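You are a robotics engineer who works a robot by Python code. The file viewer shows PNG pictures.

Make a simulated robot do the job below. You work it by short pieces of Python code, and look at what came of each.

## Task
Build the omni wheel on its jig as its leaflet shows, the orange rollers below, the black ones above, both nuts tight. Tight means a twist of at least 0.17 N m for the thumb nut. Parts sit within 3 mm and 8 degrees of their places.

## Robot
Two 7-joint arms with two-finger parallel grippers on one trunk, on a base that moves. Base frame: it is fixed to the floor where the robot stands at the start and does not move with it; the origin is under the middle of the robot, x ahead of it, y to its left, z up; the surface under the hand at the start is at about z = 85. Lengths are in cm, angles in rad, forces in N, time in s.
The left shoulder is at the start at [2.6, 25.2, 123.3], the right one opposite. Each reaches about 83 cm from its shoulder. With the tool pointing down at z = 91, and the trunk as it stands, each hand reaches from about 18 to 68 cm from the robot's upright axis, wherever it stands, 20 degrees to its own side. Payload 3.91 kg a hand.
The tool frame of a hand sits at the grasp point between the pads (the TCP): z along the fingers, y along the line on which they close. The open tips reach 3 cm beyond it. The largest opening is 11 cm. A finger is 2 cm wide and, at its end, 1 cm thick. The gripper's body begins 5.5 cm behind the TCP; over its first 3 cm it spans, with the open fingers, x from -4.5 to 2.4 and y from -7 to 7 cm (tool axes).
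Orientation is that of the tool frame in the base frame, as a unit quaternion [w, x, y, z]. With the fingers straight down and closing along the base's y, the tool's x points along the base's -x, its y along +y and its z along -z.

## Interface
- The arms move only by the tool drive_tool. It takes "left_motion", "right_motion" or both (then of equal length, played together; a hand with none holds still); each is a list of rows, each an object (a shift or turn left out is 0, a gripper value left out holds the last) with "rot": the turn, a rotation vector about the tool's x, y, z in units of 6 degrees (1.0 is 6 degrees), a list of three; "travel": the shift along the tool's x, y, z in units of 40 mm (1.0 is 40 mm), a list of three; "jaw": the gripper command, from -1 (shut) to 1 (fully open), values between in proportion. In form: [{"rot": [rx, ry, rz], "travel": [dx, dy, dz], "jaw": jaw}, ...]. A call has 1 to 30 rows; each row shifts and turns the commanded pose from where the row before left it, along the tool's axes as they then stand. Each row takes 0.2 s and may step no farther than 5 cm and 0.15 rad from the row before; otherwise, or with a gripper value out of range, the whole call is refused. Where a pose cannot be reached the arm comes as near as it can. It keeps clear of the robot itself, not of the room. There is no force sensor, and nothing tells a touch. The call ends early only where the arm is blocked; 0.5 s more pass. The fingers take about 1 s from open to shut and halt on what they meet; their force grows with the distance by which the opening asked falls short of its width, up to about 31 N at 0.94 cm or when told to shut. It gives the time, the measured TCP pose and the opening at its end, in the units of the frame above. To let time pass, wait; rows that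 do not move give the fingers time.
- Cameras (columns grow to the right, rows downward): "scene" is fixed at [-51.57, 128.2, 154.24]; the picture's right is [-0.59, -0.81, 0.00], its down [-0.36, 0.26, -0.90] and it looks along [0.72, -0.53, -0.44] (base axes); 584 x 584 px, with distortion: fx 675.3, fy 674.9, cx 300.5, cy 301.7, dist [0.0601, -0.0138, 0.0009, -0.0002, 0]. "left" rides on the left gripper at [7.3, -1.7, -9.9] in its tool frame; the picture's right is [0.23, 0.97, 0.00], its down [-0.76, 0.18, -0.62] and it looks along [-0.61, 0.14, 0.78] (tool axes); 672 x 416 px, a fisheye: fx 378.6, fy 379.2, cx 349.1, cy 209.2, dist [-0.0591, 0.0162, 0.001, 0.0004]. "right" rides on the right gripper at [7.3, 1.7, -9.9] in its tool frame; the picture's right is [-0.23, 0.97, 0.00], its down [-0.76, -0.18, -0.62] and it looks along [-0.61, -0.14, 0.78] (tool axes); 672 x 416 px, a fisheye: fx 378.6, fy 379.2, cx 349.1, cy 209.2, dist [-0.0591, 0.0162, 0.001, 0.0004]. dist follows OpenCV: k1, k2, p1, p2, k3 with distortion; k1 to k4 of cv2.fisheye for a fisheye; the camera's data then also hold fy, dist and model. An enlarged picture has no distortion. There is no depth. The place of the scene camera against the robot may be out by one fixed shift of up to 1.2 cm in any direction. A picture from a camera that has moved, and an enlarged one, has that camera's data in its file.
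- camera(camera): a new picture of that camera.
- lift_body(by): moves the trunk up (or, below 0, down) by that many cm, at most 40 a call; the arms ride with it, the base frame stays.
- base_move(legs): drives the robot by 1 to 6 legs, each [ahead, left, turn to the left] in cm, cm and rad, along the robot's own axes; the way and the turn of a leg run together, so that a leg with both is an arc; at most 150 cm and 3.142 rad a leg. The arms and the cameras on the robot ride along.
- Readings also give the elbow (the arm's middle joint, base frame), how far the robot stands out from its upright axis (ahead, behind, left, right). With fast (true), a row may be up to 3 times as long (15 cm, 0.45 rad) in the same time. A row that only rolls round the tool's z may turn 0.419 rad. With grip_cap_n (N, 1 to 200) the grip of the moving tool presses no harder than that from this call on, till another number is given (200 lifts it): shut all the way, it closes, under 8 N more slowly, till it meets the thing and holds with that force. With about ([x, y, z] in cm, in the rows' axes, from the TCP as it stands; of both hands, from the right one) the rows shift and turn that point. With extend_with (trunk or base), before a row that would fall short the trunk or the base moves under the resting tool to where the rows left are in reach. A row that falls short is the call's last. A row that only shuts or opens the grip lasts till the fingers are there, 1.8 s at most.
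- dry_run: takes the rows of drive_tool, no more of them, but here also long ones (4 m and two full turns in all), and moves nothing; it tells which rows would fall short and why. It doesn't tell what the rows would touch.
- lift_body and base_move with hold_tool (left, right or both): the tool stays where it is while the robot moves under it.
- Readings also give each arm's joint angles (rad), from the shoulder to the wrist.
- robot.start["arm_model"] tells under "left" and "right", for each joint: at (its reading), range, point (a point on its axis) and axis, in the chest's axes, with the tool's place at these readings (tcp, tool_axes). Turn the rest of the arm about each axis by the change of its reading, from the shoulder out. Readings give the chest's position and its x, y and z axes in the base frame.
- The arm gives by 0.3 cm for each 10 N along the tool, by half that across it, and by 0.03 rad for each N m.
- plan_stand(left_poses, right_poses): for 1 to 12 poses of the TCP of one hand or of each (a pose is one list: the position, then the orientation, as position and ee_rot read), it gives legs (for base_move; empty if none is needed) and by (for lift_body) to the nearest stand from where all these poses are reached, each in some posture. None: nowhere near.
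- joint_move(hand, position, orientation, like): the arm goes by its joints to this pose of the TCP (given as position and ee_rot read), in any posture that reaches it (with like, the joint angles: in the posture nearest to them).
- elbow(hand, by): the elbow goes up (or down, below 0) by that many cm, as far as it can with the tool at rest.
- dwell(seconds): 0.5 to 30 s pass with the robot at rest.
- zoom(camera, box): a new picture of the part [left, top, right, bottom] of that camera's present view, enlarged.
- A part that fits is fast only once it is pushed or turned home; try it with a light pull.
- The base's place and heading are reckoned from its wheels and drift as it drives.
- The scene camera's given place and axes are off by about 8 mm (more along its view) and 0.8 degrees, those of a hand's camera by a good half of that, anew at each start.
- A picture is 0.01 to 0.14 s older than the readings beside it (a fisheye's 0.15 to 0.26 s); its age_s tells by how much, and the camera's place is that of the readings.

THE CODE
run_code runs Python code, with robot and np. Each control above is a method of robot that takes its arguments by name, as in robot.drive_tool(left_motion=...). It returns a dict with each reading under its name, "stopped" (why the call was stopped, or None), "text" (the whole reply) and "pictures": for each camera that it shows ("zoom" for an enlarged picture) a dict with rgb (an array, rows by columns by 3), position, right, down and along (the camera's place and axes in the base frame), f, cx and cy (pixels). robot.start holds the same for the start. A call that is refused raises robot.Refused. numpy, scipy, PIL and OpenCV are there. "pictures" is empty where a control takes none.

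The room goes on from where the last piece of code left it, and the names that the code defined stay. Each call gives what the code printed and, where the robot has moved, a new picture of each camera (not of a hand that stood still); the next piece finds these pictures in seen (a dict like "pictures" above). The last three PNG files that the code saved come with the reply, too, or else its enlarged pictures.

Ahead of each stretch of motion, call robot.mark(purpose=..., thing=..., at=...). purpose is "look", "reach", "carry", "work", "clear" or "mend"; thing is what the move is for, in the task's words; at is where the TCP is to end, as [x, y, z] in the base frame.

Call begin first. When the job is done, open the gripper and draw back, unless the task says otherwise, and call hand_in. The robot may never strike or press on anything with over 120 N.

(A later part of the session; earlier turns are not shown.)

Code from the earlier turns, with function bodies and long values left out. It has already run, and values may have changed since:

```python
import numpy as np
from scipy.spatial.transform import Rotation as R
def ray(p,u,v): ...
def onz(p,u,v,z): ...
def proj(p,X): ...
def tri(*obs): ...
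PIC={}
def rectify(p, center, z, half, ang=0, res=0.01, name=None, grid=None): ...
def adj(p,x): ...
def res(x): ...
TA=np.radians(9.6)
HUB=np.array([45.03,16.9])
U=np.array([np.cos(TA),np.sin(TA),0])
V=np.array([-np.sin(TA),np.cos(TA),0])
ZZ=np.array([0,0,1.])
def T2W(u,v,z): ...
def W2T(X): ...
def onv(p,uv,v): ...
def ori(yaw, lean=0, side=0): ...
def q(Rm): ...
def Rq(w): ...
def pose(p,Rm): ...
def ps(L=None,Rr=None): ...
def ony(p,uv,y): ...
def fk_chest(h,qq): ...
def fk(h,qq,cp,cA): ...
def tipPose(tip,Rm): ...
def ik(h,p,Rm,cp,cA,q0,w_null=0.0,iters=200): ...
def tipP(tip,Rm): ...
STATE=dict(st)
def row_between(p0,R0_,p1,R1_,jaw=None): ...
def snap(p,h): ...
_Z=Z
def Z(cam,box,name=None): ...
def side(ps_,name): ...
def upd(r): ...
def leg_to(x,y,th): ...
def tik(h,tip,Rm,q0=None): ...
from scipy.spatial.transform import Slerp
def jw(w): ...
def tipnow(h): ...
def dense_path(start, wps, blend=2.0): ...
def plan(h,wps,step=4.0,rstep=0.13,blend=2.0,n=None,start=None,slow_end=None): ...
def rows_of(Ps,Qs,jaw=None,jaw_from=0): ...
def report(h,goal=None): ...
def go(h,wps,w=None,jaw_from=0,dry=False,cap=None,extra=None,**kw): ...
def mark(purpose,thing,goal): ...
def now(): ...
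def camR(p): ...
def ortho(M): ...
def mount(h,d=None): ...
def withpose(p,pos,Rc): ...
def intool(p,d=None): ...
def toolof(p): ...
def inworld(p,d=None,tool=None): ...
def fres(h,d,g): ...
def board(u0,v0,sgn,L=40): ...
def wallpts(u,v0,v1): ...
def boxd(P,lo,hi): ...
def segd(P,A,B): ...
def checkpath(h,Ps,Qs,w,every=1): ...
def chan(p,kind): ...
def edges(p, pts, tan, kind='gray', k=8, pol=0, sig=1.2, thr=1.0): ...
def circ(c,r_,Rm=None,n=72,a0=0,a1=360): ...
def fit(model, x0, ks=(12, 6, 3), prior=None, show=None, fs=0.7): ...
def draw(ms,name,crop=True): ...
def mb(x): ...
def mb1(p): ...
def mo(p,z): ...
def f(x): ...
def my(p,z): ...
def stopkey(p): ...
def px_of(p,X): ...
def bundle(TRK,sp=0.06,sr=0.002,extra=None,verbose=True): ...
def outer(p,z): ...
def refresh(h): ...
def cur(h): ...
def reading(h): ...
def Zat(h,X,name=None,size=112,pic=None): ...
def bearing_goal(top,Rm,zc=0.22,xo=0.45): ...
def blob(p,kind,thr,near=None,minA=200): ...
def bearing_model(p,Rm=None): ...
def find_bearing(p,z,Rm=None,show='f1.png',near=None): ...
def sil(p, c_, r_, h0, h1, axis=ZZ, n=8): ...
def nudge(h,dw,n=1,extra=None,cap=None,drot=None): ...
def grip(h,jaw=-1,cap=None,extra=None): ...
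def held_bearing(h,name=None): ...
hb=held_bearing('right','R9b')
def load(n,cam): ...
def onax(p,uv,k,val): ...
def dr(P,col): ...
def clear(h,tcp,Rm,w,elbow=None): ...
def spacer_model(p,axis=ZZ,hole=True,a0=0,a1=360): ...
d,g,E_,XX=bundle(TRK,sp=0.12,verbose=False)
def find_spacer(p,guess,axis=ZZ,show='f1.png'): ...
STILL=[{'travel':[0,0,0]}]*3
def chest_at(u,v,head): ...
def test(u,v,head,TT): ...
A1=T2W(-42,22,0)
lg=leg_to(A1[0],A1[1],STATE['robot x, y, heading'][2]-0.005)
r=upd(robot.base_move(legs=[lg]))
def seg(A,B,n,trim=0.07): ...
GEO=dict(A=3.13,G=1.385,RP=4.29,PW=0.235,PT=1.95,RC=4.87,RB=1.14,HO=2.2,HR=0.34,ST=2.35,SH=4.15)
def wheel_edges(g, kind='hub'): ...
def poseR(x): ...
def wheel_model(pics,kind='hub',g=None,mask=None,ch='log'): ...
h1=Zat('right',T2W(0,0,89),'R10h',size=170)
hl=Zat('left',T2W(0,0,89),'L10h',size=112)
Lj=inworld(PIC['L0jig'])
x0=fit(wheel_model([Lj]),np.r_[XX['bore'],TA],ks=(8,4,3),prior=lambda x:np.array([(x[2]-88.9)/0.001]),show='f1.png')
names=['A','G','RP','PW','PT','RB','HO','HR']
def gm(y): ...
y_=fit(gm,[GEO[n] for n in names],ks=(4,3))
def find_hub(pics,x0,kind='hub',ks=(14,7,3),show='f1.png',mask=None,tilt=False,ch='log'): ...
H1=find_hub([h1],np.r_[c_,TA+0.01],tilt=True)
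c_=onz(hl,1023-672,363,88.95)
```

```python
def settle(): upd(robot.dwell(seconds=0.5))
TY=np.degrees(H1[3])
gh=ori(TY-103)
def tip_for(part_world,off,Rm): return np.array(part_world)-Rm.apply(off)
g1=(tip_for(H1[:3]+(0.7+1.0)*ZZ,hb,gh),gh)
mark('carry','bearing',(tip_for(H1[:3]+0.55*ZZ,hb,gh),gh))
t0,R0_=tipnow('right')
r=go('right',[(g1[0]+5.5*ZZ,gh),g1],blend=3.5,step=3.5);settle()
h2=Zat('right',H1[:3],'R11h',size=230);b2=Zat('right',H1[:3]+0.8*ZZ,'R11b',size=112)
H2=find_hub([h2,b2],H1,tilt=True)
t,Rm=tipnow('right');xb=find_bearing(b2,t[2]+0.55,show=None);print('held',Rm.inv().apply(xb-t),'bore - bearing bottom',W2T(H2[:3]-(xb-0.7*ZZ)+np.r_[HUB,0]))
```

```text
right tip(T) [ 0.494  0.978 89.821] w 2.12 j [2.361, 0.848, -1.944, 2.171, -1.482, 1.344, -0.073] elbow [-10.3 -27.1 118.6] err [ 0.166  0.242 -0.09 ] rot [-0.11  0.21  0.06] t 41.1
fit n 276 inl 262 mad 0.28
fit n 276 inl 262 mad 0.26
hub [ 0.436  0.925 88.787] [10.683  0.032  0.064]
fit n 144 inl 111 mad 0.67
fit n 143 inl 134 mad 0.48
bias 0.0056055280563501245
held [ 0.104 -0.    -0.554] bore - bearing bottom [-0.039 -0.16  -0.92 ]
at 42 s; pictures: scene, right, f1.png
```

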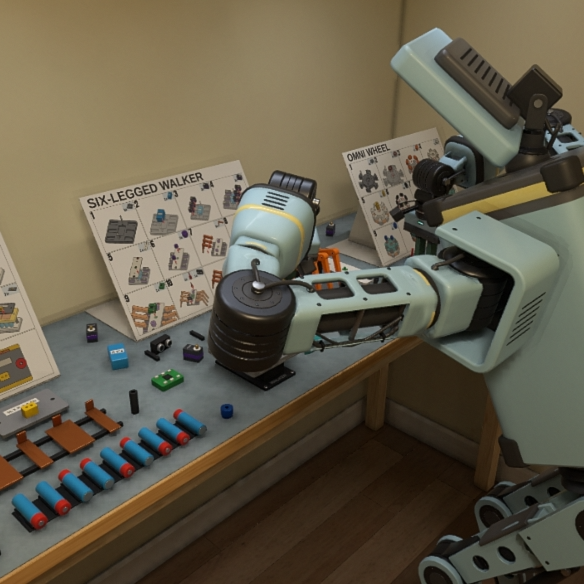

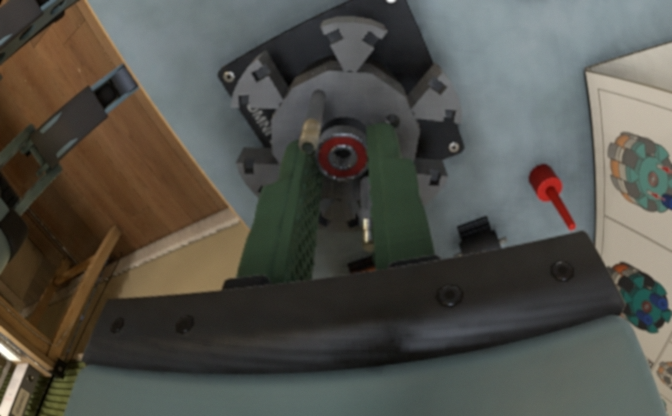

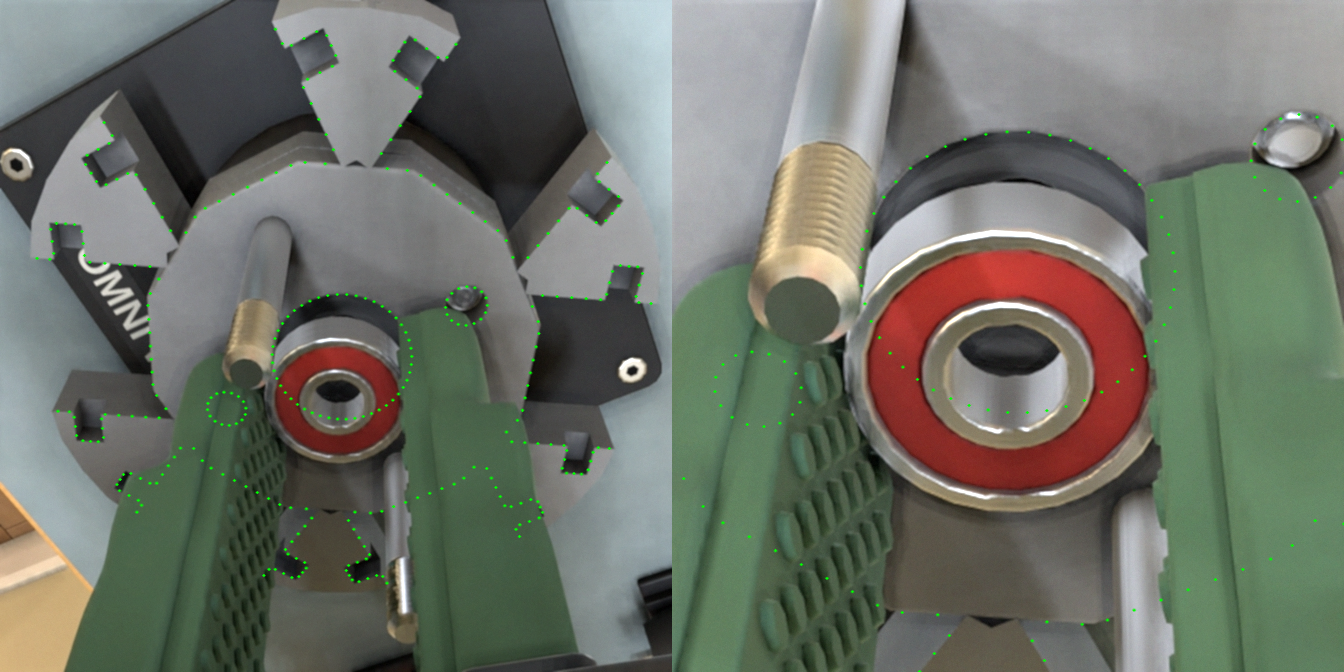

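```python
dw=H2[:3]-(xb-0.7*ZZ)+0.2*ZZ
nudge('right',dw,n=2);settle()
h3=Zat('right',H2[:3],'R12h',size=230);b3=Zat('right',H2[:3]+0.5*ZZ,'R12b',size=112)
H3=find_hub([h3,b3],H2,tilt=False)
t,Rm=tipnow('right');xb=find_bearing(b3,t[2]+0.55,show=None);print('held',Rm.inv().apply(xb-t),'bore - bearing bottom',W2T(H3[:3]-(xb-0.7*ZZ)+np.r_[HUB,0]))
hl=Zat('left',H3[:3],'L12h',size=60);side([b3,hl],'s.png')
```

```text
right tip(T) [ 0.5    0.758 89.314] w 2.12 j [2.347, 0.853, -1.95, 2.173, -1.499, 1.335, -0.072] elbow [-10.5 -27.2 118.1] t 42.3
fit n 264 inl 250 mad 0.29
hub [ 0.537  0.89  88.927] [10.841]
fit n 144 inl 110 mad 0.93
fit n 143 inl 138 mad 0.53
bias 0.0064240902071112434
held [ 0.096 -0.006 -0.534] bore - bearing bottom [ 0.041  0.041 -0.21 ]
at 43 s; pictures: scene, right, f1.png, s.png
```

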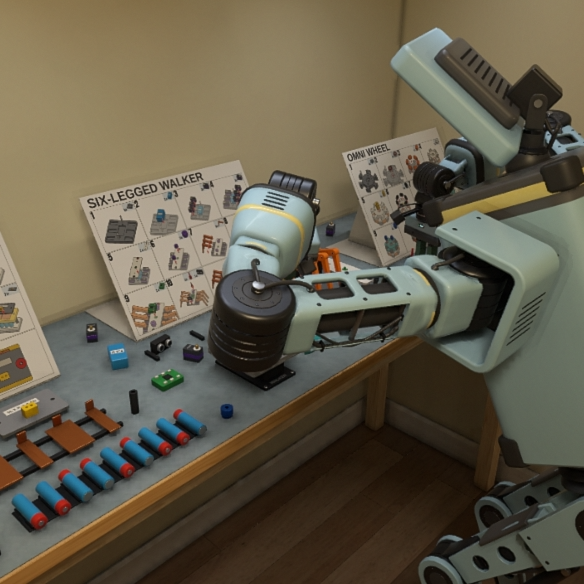

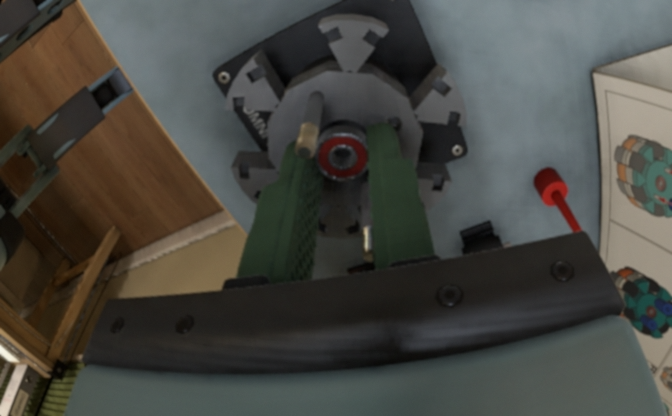

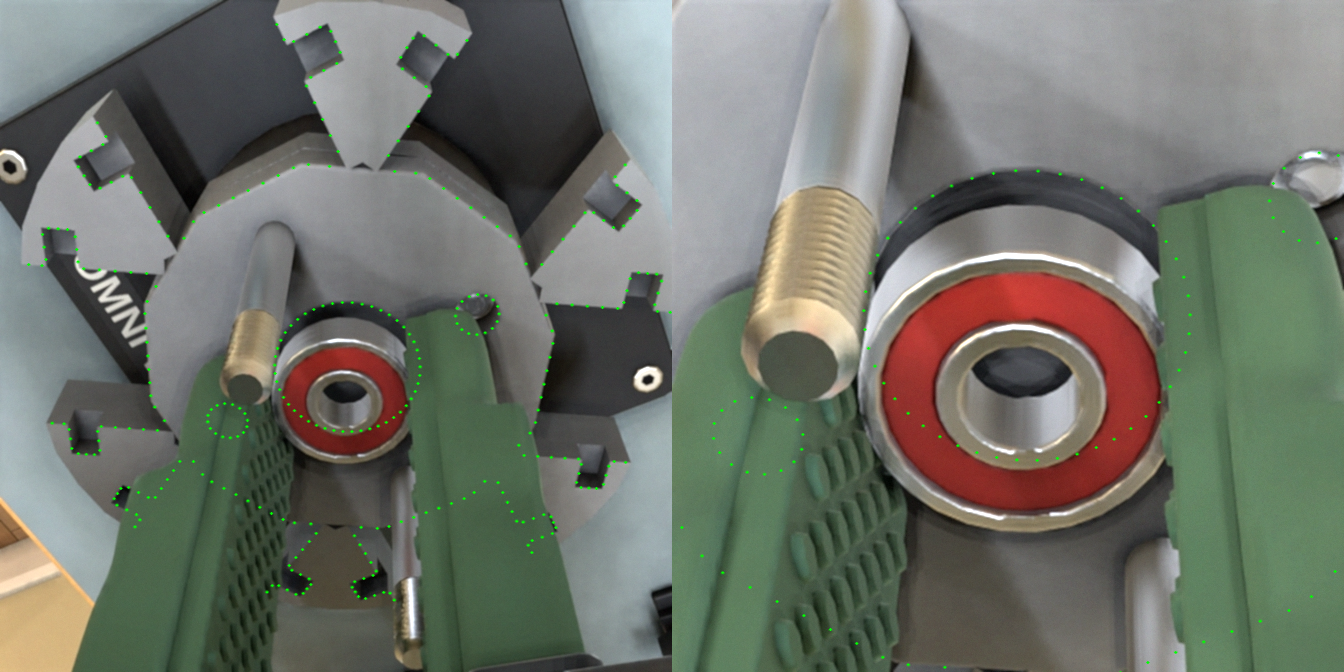

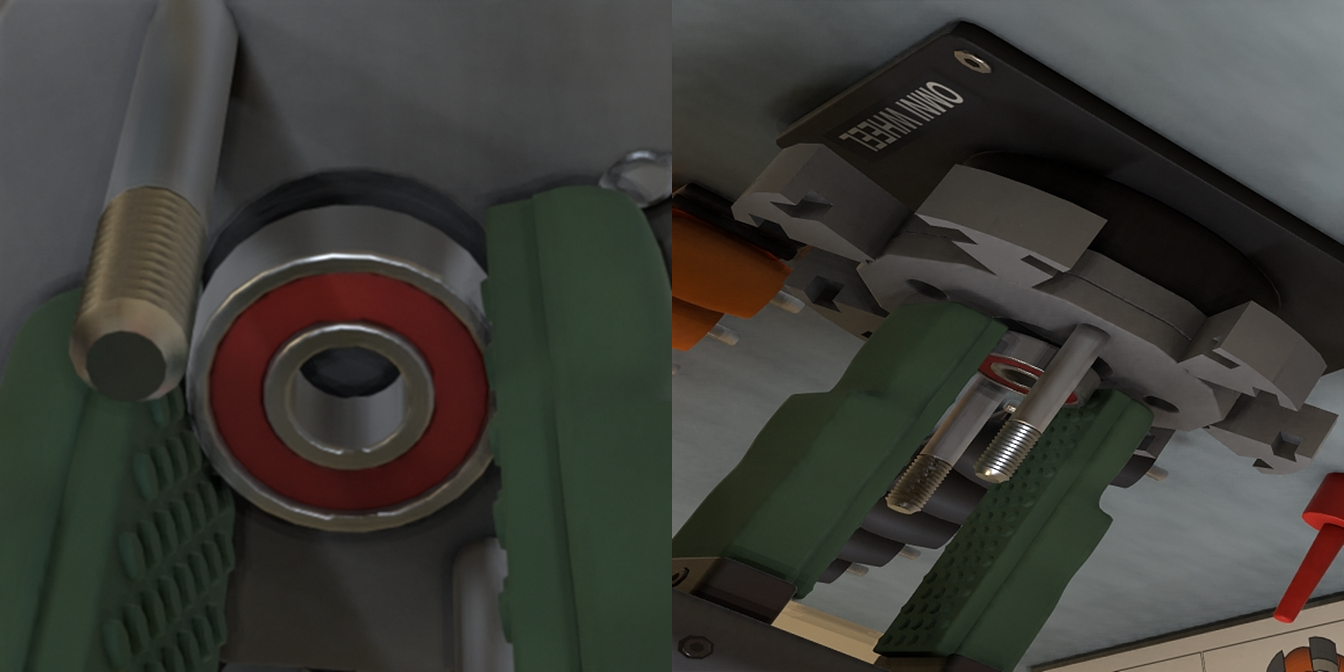

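```python
dw=H3[:3]-(xb-0.7*ZZ)-0.15*ZZ
nudge('right',dw,n=2);settle()
h4=Zat('right',H3[:3],'R13h',size=230);b4=Zat('right',H3[:3]+0.5*ZZ,'R13b',size=112)
H4=find_hub([h4,b4],H3,tilt=False,show=None)
t,Rm=tipnow('right');xb=find_bearing(b4,t[2]+0.55,show=None);print('held',Rm.inv().apply(xb-t),'bore - bearing bottom',W2T(H4[:3]-(xb-0.7*ZZ)+np.r_[HUB,0]))
hl=Zat('left',H3[:3],'L13h',size=60);side([b4,hl],'s.png')
```

```text
right tip(T) [ 0.464  0.753 88.929] w 2.12 j [2.34, 0.853, -1.953, 2.173, -1.508, 1.33, -0.07] elbow [-10.7 -27.2 118.2] t 43.5
fit n 263 inl 244 mad 0.27
hub [ 0.511  0.903 88.871] [10.781]
fit n 144 inl 107 mad 0.83
fit n 141 inl 129 mad 0.56
bias 0.006117005644272859
held [ 0.09  -0.006 -0.525] bore - bearing bottom [0.028 0.06  0.119]
at 44 s; pictures: scene, right, s.png
```

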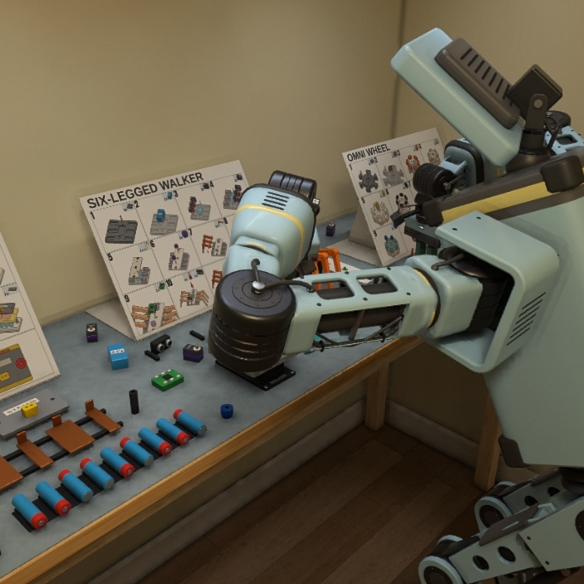

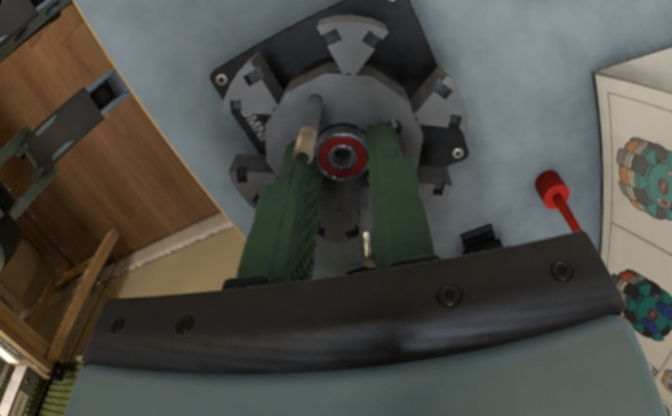

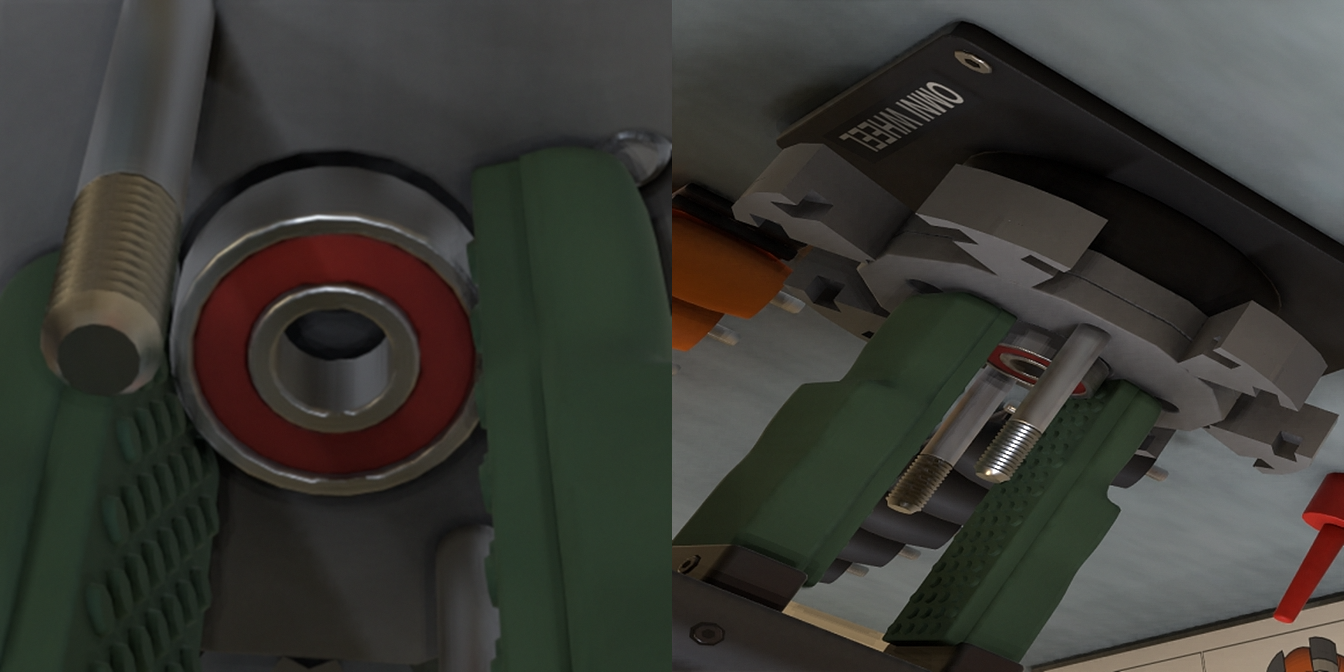

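```python
mark('clear','bearing',tipnow('right'))
grip('right',jw(3.4),extra=STILL)
h5=Zat('right',H3[:3],'R14h',size=230);b5=Zat('right',H3[:3],'R14b',size=112)
H5=find_hub([h5,b5],H4,show=None)
xb=find_bearing(b5,H5[2],show='f1.png');print('bearing top - hub centre',W2T(xb-H5[:3]+np.r_[HUB,0]))
```

```text
right tip(T) [ 0.47   0.743 88.927] w 3.38 j [2.34, 0.853, -1.953, 2.175, -1.508, 1.33, -0.07] elbow [-10.7 -27.2 118.2] t 45.1
fit n 281 inl 254 mad 0.42
hub [ 0.538  0.889 88.855] [10.797]
fit n 144 inl 109 mad 0.86
fit n 141 inl 135 mad 0.51
bias 0.007367113016867222
bearing top - hub centre [ 0.01  -0.035 -0.029]
at 45 s; pictures: scene, right, f1.png
```

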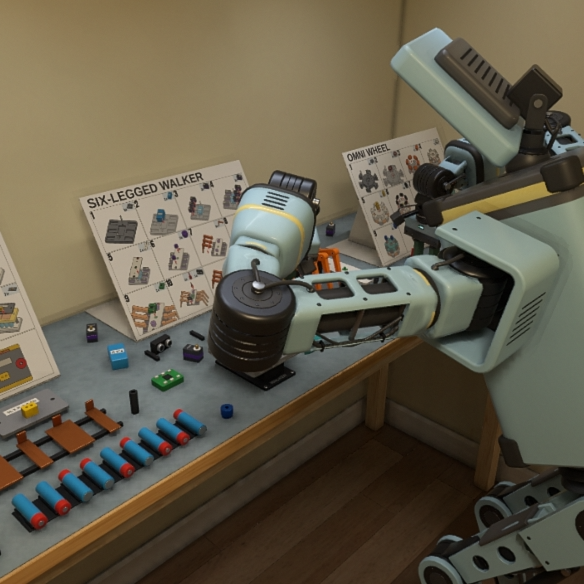

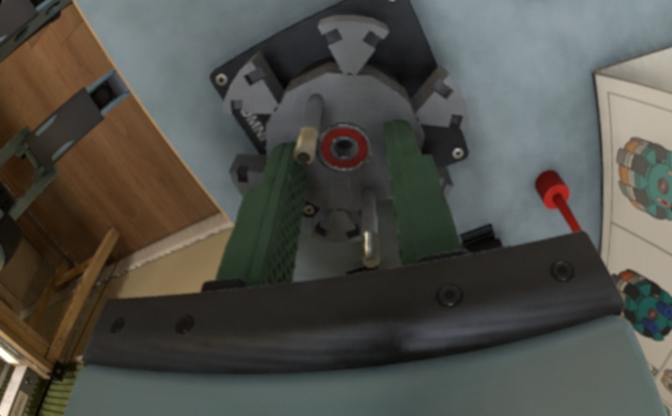

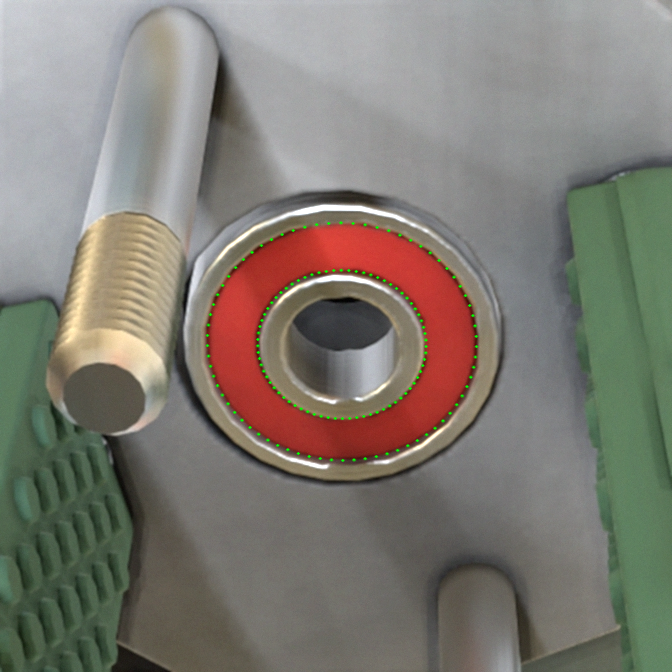

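```python
RG=dict(R0=1.06,R1=0.85,HL=1.25,AR=0.2,AL=1.85)
def roller_parts(p,c_,a_,g=None):
    g=g or RG;o=np.array(p['position']);c_=np.array(c_,float);out={}
    def rev(ss,rf,df):
        P=[];T=[]
        for sg in(1,-1):
            Q=[]
            for s_ in ss:
                d_=o-c_-s_*a_;da=d_@a_;dp=d_-da*a_;L_=np.linalg.norm(dp);e1=dp/L_;e2=np.cross(a_,e1);ct=np.clip((rf(s_)+df(s_)*da)/L_,-1,1)
                Q.append(c_+s_*a_+rf(s_)*(ct*e1+sg*np.sqrt(1-ct*ct)*e2))
            Q=np.array(Q);t_=np.gradient(Q,axis=0);t_/=np.linalg.norm(t_,axis=1)[:,None];P.append(Q);T.append(-sg*t_)
        return np.vstack(P),np.vstack(T)
    k=(g['R0']-g['R1'])/g['HL']**2
    out['barrel']=rev(np.linspace(-1.1,1.1,21),lambda s_:g['R0']-k*s_*s_,lambda s_:-2*k*s_)
    d_=o-c_;e1=d_-(d_@a_)*a_;e1/=np.linalg.norm(e1);Rm=R.from_matrix(np.stack([e1,np.cross(a_,e1),a_],1))
    E=[];A=[]
    for sg in(1,-1):
        facing=sg*(d_@a_)>g['HL']
        P,T=circ(c_+sg*g['HL']*a_,g['R1'],Rm,n=14,a0=110 if facing else -70,a1=260 if facing else 80);E.append((P,T*(-sg if facing else sg)))
        A.append(rev(sg*np.linspace(1.45,1.72,4),lambda s_:g['AR'],lambda s_:0))
    out['ends']=(np.vstack([e[0] for e in E]),np.vstack([e[1] for e in E]));out['axle']=(np.vstack([e[0] for e in A]),np.vstack([e[1] for e in A]))
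    return out
def axv(phi,pitch=0): return np.array([np.cos(phi)*np.cos(pitch),np.sin(phi)*np.cos(pitch),np.sin(pitch)])
def roller_model(pics,col='org',parts=('barrel','ends'),g=None):
    def mod(x):
        L_=[]
        for p in pics:
            o=roller_parts(p,x[:3],axv(x[3]),g)
            for n in parts: L_.append((p,*o[n],'log' if(n=='axle' or col!='org') else 'org',0))
        return L_
    return mod
e0=inworld(PIC['L0or0']);zr=x0[2]-2.66
gn=['R0','R1','HL']
c0=[onz(e0,*uv,zr) for uv in((454,263),(270,254),(79,242))]
def m3(y):
    g={**RG,**dict(zip(gn,y[:3]))};L_=[]
    for i in range(3): L_+=roller_model([e0],g=g)(np.r_[y[3+3*i:5+3*i],zr,y[5+3*i]])
    return L_
y_=fit(m3,np.r_[[RG[n] for n in gn],np.ravel([[c[0],c[1],TA] for c in c0])],ks=(10,5,3),show='f1.png');print(y_[:3])
for i in range(3):print(W2T(np.r_[y_[3+3*i:5+3*i],zr])-W2T(x0[:3]),np.degrees(y_[5+3*i]-x0[3]))
RG.update(dict(zip(gn,y_[:3])))
# pocket depth from the close hub picture
h5=inworld(PIC['R14h'])
def floor_model(y):
    P=[];T=[]
    for k in range(6):
        Rz=R.from_euler('z',H5[3]+np.radians(90+60*k))
        for s_ in(1,-1):
            a_,t_=seg([4.3-0.2,s_*1.375,-y[0]],[4.3+0.2,s_*1.375,-y[0]],6,0.03);a_=Rz.apply(a_)+H5[:3]
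            if (h5['position']-a_[0])@Rz.apply([0,-s_,0])>2: P.append(a_);T.append(Rz.apply(t_))
    return [(h5,np.vstack(P),np.vstack(T),'log',0)]
print('pocket depth',fit(floor_model,[0.48],ks=(5,3),show='f2.png'))
```

```text
fit n 201 inl 194 mad 0.27
[1.079 0.802 1.319]
[ -3.868 -11.957  -2.66 ] -0.18915514655410048
[ -3.83  -16.452  -2.66 ] -0.8425968540971767
[ -3.786 -21.093  -2.66 ] -0.21315337985457797
fit n 30 inl 30 mad 0.29
pocket depth [0.47]
at 45 s; pictures: f1.png, f2.png
```

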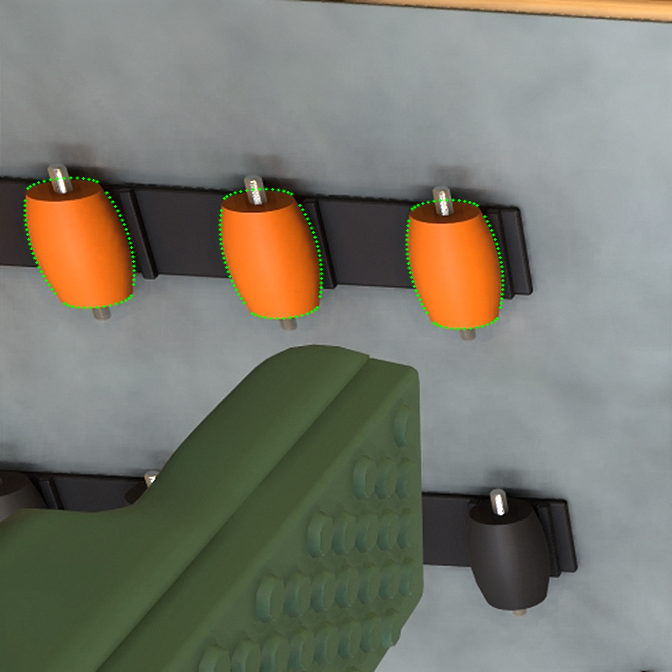

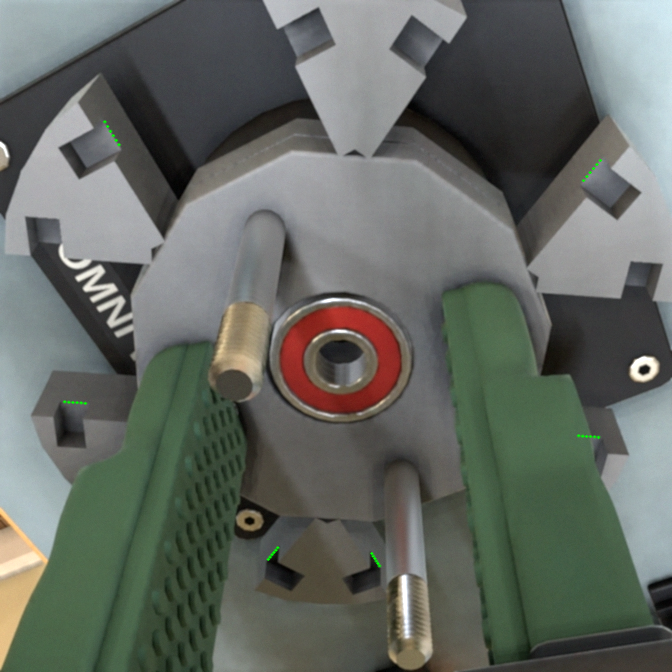

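```python
_chan=chan
def chan(p,kind):
    I=p['rgb'].astype(float)
    if kind=='org': return I[...,0]-I[...,2]
    if kind=='R': return I[...,0]
    return _chan(p,kind)
CMD={}
def anchor(h):
    p,Rm=toolof(refresh(h));CMD[h]=(p,Rm)
for h in('left','right'): anchor(h)
def integ(h,rows):
    p,Rm=CMD[h]
    for r_ in rows:
        p=p+Rm.apply(4*np.array(r_.get('travel',[0,0,0]),float));Rm=Rm*R.from_rotvec(np.radians(6)*np.array(r_.get('rot',[0,0,0]),float))
    CMD[h]=(p,Rm)
def cur(h): return CMD[h]
def ctool(p):
    h=p['cam'];tp,Rt=toolof(p);c_,Rc=CMD[h];return c_+Rc.apply([0,0,3])-Rt.apply([0,0,3]),Rt
def Zat(h,X,name=None,size=112):
    p=refresh(h);tl=ctool(p);u_,v_=proj(inworld(p,tool=tl),X)[0]
    l=np.clip(u_-size/2,0,672-size);t=np.clip(v_-size/2,0,416-size)
    z=_Z(h,[l,t,l+size,t+size],name);z['w']=STATE[h+'_width'];z['tool']=tl;return inworld(z,tool=tl)
def full(h):
    p=refresh(h);return inworld(p,tool=ctool(p))
def report(h,goal=None):
    p,Rm=reading(h);c_,Rc=CMD[h];t=c_+Rc.apply([0,0,3])
    print(f"{h} cmd tip {W2T(t).round(2)} read-cmd {(W2T(p+Rm.apply([0,0,3]))-W2T(t)).round(2)} rot {np.degrees((Rm*Rc.inv()).as_rotvec()).round(2)} w {STATE[h+'_width']} j {np.round(STATE[h+'_joint angles'],2)} elb {W2T(STATE[h+'_elbow']).round(0)} t {STATE['clock']}")
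def drive(h,rows,cap=None,check=True):
    if check and any('travel' in r_ for r_ in rows):
        tx=robot.dry_run(**{h+'_motion':rows})['text']
        if 'every row' not in tx: raise RuntimeError(tx)
    a_={h+'_motion':rows}
    if cap:a_['grip_cap_n']=cap
    r=upd(robot.drive_tool(**a_));integ(h,rows);report(h)
    if r['stopped'] or 'short' in r['text']: print(r['text']);raise RuntimeError('stopped')
    return r
def go(h,wps,w=None,jaw_from=0,dry=False,cap=None,extra=None,pre=None,**kw):
    Ps,Qs=plan(h,wps,**kw);rows=(pre or [])+rows_of(Ps,Qs,None if w is None else jw(w),jaw_from)+(extra or [])
    if dry: print(len(rows),'rows:',robot.dry_run(**{h+'_motion':rows})['text']);return Ps,Qs
    return drive(h,rows,cap)
def nudge_rows(h,dw,n=1,drot=None):
    p,Rm=cur(h);t=p+Rm.apply([0,0,3]);R1=Rm if drot is None else R.from_rotvec(drot)*Rm;p1=t+dw-R1.apply([0,0,3])
    Qs=Slerp([0,1],R.concatenate([Rm,R1]))(np.linspace(0,1,n+1));return rows_of(np.linspace(p,p1,n+1),Qs)
def nudge(h,dw,n=1,extra=None,cap=None,drot=None): return drive(h,nudge_rows(h,dw,n,drot)+(extra or []),cap)
def grip(h,jaw=-1,cap=None,extra=None): return drive(h,[{'jaw':float(jaw)}]+(extra or []),cap)
def rel(d): return np.array([d@U,d@V,d[2]]).round(3)
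HF=H5.copy()
def H2W(x,y,z,H=None):
    H=HF if H is None else H;return H[:3]+R.from_euler('z',H[3]).apply([x,y,z])
def W2H(X,H=None):
    H=HF if H is None else H;return R.from_euler('z',-H[3]).apply(np.array(X)-H[:3])
def hori(a,lean=0): return ori(np.degrees(HF[3])+a,lean)
ORG=[H2W(-3.99,-11.92-4.55*i,-2.66) for i in range(6)]
t,Rm=tipnow('right');gr=hori(-90)
g1=(ORG[0]+(0.4+1.3)*ZZ,gr)
mark('reach','orange roller',(ORG[0]+0.4*ZZ,gr))
r=go('right',[(t+6.3*ZZ,Rm),(np.r_[ORG[0][:2],HF[2]+5.0],gr),g1],blend=3.2,step=4.0);settle()
a=Zat('right',ORG[0],'R15r',size=130);side([a],'s.png')
```

```text
right cmd tip [ -3.2  -11.11  87.89] read-cmd [-0.12 -0.04 -0.02] rot [ 0.25 -0.06 -0.41] w 3.38 j [ 2.34  1.29 -2.    2.3  -1.61  1.4  -0.57] elb [-22. -35. 115.] t 47.3
at 48 s; pictures: scene, right, s.png
```

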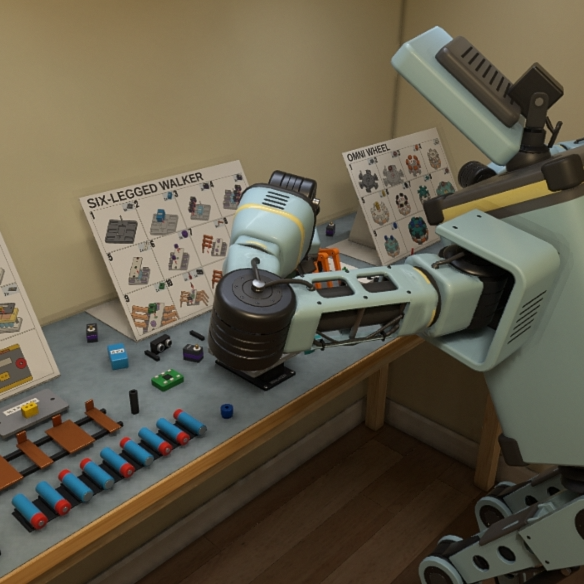

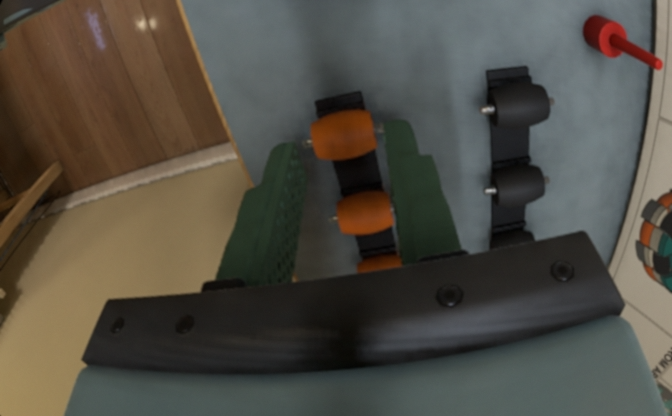

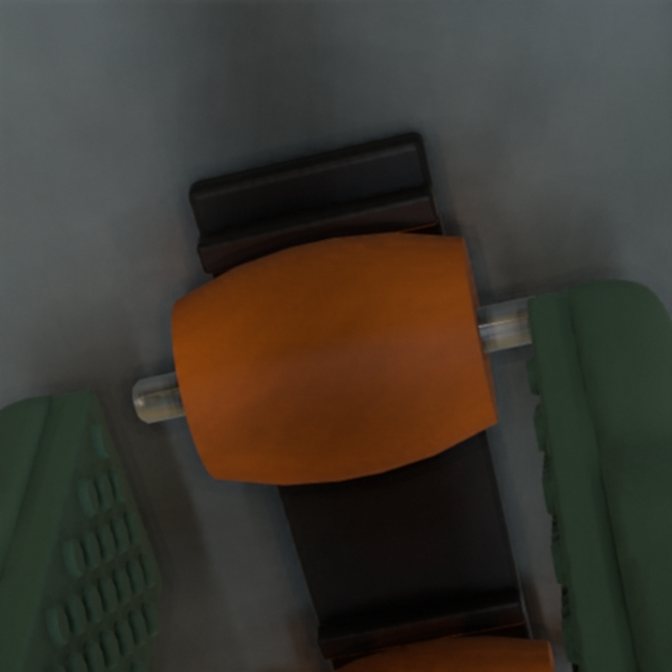

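```python
def fit_roller_geo(p,c_,col='org',show='f1.png'):
    z=c_[2]
    def m(y): return roller_model([p],col,g={**RG,**dict(zip(gn,y[:3]))})(np.r_[y[3:5],z,y[5]])
    y_=fit(m,np.r_[1.05,0.8,1.28,c_[:2],HF[3]],ks=(20,8,3),show=show);print(y_[:3],W2H(np.r_[y_[3:5],z]),np.degrees(y_[5]-HF[3]));return y_
y_=fit_roller_geo(a,ORG[0])
a1=Zat('right',ORG[1],'R15r1',size=130);y1=fit_roller_geo(a1,ORG[1],show='f2.png')
y0=fit(m3,np.r_[[RG[n] for n in gn],np.ravel([[c[0],c[1],TA] for c in c0])],ks=(10,5,3));print(y0[:3])
```

```text
fit n 66 inl 66 mad 0.2
[1.06  0.81  1.312] [ -4.004 -11.979  -2.66 ] -0.06496964331635789
fit n 65 inl 62 mad 0.18
[1.06  0.807 1.31 ] [ -4.003 -16.504  -2.66 ] -0.26605130025695023
fit n 201 inl 196 mad 0.27
[1.079 0.803 1.319]
at 48 s; pictures: f1.png, f2.png
```

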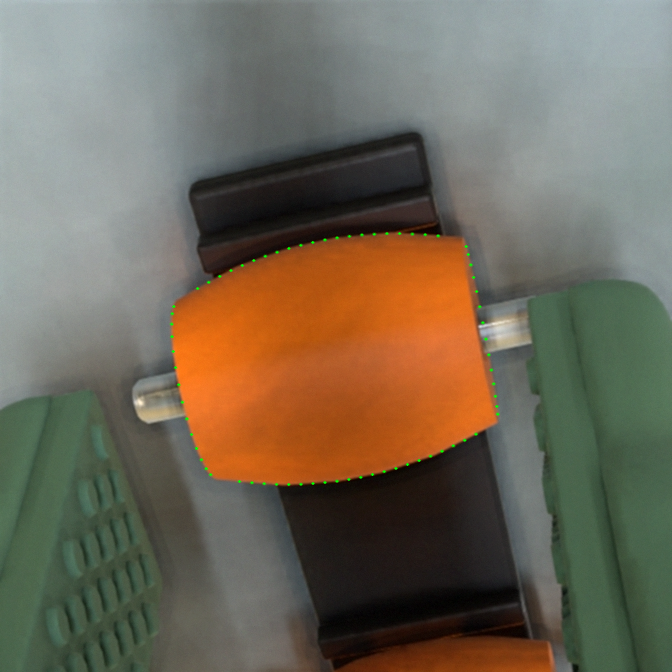

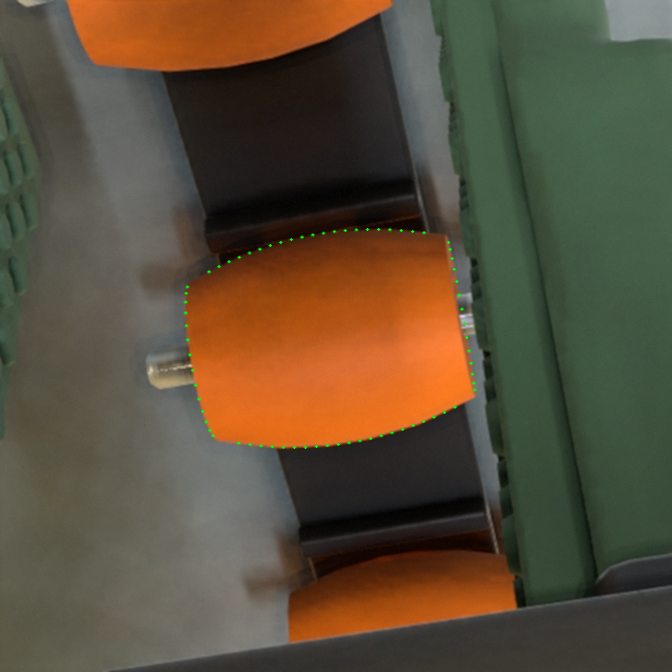

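```python
RG.update(R0=1.06,R1=0.81,HL=1.311)
def find_roller(p,c_,phi,col='org',parts=('barrel','ends'),show='f1.png',ks=(20,8,3),fixz=False):
    m=roller_model([p],col,parts)
    x=fit(lambda y:m(np.r_[y[:2],c_[2],y[2]]),np.r_[c_[:2],phi],ks=ks,show=show if fixz else None);x=np.r_[x[:2],c_[2],x[2]]
    return x if fixz else fit(m,x,ks=(6,3),show=show)
ORG[0]=np.r_[y_[3:5],ORG[0][2]];ORG[1]=np.r_[y1[3:5],ORG[1][2]]
go('right',[(ORG[0]+0.40*ZZ,gr)],step=1.0);settle()
a=Zat('right',ORG[0],'R16r',size=130);x=find_roller(a,ORG[0],HF[3]);t,Rm=a['tool'][0]+a['tool'][1].apply([0,0,3]),a['tool'][1]
print(W2H(x[:3]),'in tip frame',Rm.inv().apply(x[:3]-t))
```

```text
right cmd tip [ -3.21 -11.17  86.59] read-cmd [-0.14  0.12  0.04] rot [ 0.34 -0.13 -0.41] w 3.38 j [ 2.31  1.28 -2.01  2.29 -1.64  1.38 -0.56] elb [-22. -35. 115.] t 48.6
fit n 67 inl 67 mad 0.25
fit n 68 inl 67 mad 0.26
[ -4.023 -12.051  -2.683] in tip frame [-0.073 -0.02   0.422]
at 49 s; pictures: scene, right, f1.png
```

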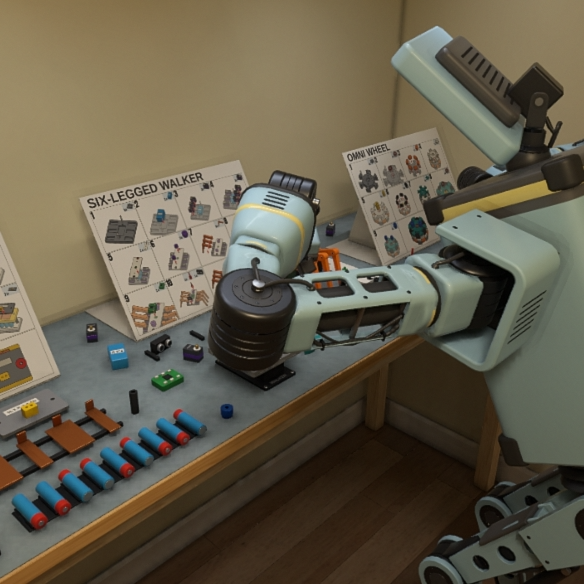

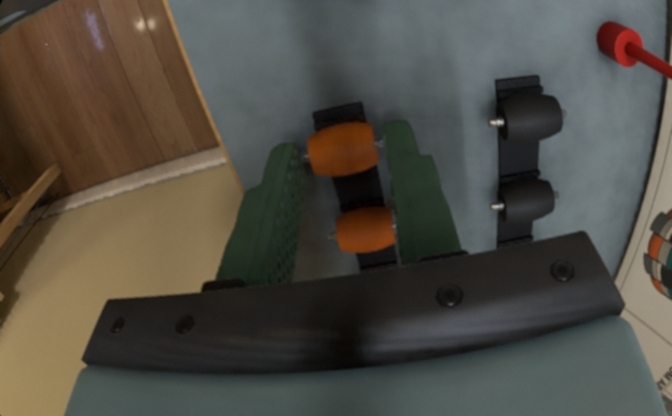

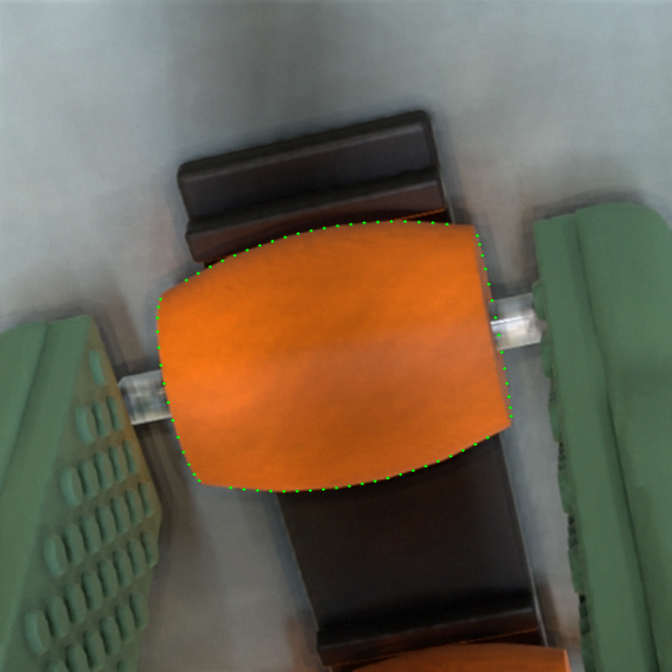

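```python
def tipframe(p): return p['tool'][0]+p['tool'][1].apply([0,0,3]),p['tool'][1]
def held_roller(h,col='org',guess=(0,0,0.42),show='f1.png',name=None):
    t,Rm=tipnow(h);c_=t+Rm.apply(guess);a=Zat(h,c_,name,size=120);t,Rm=tipframe(a);ay=Rm.apply([0,1,0])
    def m(y): return roller_model([a],col,('barrel',))(np.r_[t+Rm.apply([y[0],0,y[1]]),np.arctan2(ay[1],ay[0])+y[2]])
    y=fit(m,[guess[0],guess[2],0],ks=(14,6,3),show=show);print('held x,z,yaw',y[:2].round(3),np.degrees(y[2]).round(2));return np.array([y[0],0,y[1]])
grip('right',-1,cap=14,extra=STILL[:2])
hr=held_roller('right')
```

```text
right cmd tip [ -3.21 -11.17  86.59] read-cmd [-0.25  0.06  0.11] rot [ 0.34 -0.13 -0.41] w 2.53 j [ 2.31  1.28 -2.01  2.29 -1.64  1.38 -0.56] elb [-22. -35. 115.] t 50.4
fit n 41 inl 40 mad 0.3
held x,z,yaw [-0.066  0.361] -0.96
at 50 s; pictures: scene, right, f1.png
```

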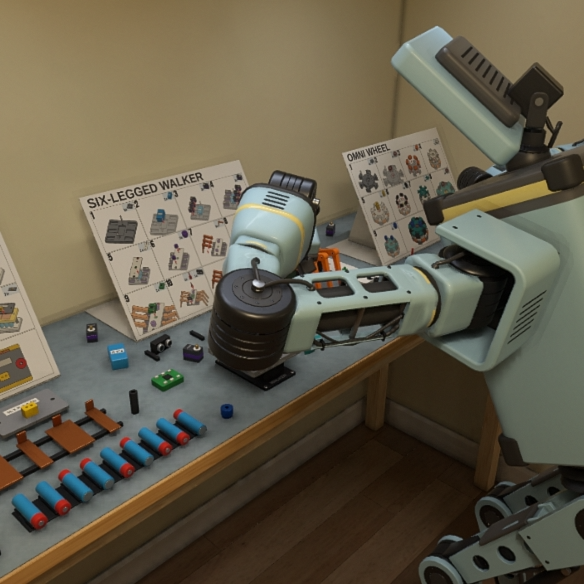

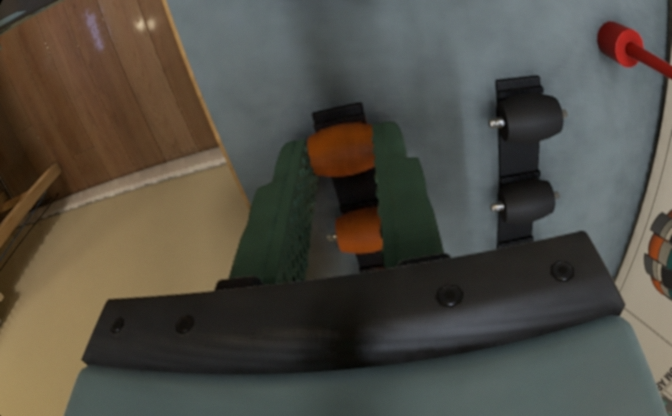

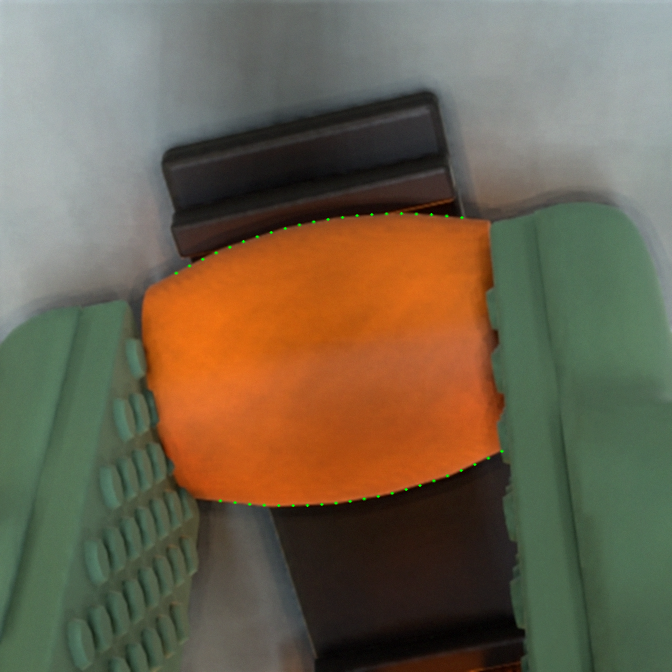

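```python
def slot_pose(al,z,off,H=None):
    # tool x radial, camera toward +v side (or toward the robot for the 0/180 slots)
    H=HF if H is None else H;am=al%180;a_=(am-180) if am>0 else 0
    Rm=ori(np.degrees(H[3])+a_);c_=H2W(4.3*np.cos(np.radians(al)),4.3*np.sin(np.radians(al)),z,H);return c_-Rm.apply(off),Rm
def carry_roller(al,off,name,zt,hover=1.2):
    t,Rm=tipnow('right');g=slot_pose(al,hover,off);mark('carry',name,slot_pose(al,-0.2,off))
    zc=HF[2]+zt+off[2];d_=g[0]-t;d_[2]=0;u_=d_/np.linalg.norm(d_)
    wp=[(np.r_[t[:2],t[2]+2.4],Rm),(np.r_[(t+u_*min(4,np.linalg.norm(d_)*0.3))[:2],zc],Slerp([0,1],R.concatenate([Rm,g[1]]))(0.3)),(np.r_[g[0][:2],zc],g[1]),g]
    go('right',wp,blend=2.2,step=4.2);settle()
def look_slot(al,kind='hub',col='org',off=(0,0,0.39),show='f1.png'):
    s_=H2W(3*np.cos(np.radians(al)),3*np.sin(np.radians(al)),0);hp=Zat('right',s_,size=260)
    t,Rm=tipframe(hp);fm=lambda P:~hidden(hp,R.from_euler('z',HF[3]).apply(P)+HF[:3],t,Rm,STATE['right_width'])
    H=find_hub([hp],HF,kind,mask=fm,show=show,ks=(10,5,3));o=held_roller('right',col,guess=off,show='f2.png')
    c_=t+Rm.apply(o);tgt=H2W(4.3*np.cos(np.radians(al)),4.3*np.sin(np.radians(al)),0,H)
    e=R.from_euler('z',-(H[3]+np.radians(al))).apply(c_-tgt);ax_=Rm.apply([1,0,0]);dy=(np.arctan2(ax_[1],ax_[0])-H[3]-np.radians(al)+np.pi/2)%np.pi-np.pi/2
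    print('roller - slot (radial,tang,z)',e.round(3),'yaw',np.degrees(dy).round(2));return H,o,c_,tgt,dy,e
def hidden(p,P,t,Rm,w):
    o=Rm.inv().apply(p['position']-t);Q=Rm.inv().apply(P-t);hid=np.zeros(len(P),bool)
    for s_ in np.linspace(0.2,0.99,120):
        X=o+(Q-o)*s_;ay=np.abs(X[:,1])
        hid|=(np.abs(X[:,0])<1.15)&(X[:,2]<0.1)&(X[:,2]>-9)&(ay>w/2-0.1)&(ay<w/2+np.where(X[:,2]>-2.2,1.25,1.8))
        hid|=(np.abs(X[:,0])<2.4)&(X[:,2]<-8.3)&(X[:,2]>-13)&(ay<5.8)
    return hid
hr=np.array([-0.066,0,0.39])
carry_roller(90,hr,'orange roller',5.9)
H,o,c_,tgt,dy,e=look_slot(90,off=hr)
```

```text
right cmd tip [ 0.45  5.25 90.44] read-cmd [-0.07 -0.1  -0.08] rot [ 0.25 -0.06 -0.41] w 2.53 j [ 2.35  0.72 -1.91  2.14 -1.46  1.34 -0.2 ] elb [ -8. -24. 119.] t 52.6
fit n 78 inl 70 mad 0.43
hub [ 0.466  0.947 88.817] [10.532]
fit n 42 inl 42 mad 0.45
held x,z,yaw [-0.06  0.35] -0.92
roller - slot (radial,tang,z) [-0.052 -0.053  1.278] yaw -0.08
at 53 s; pictures: scene, right, f1.png, f2.png
```

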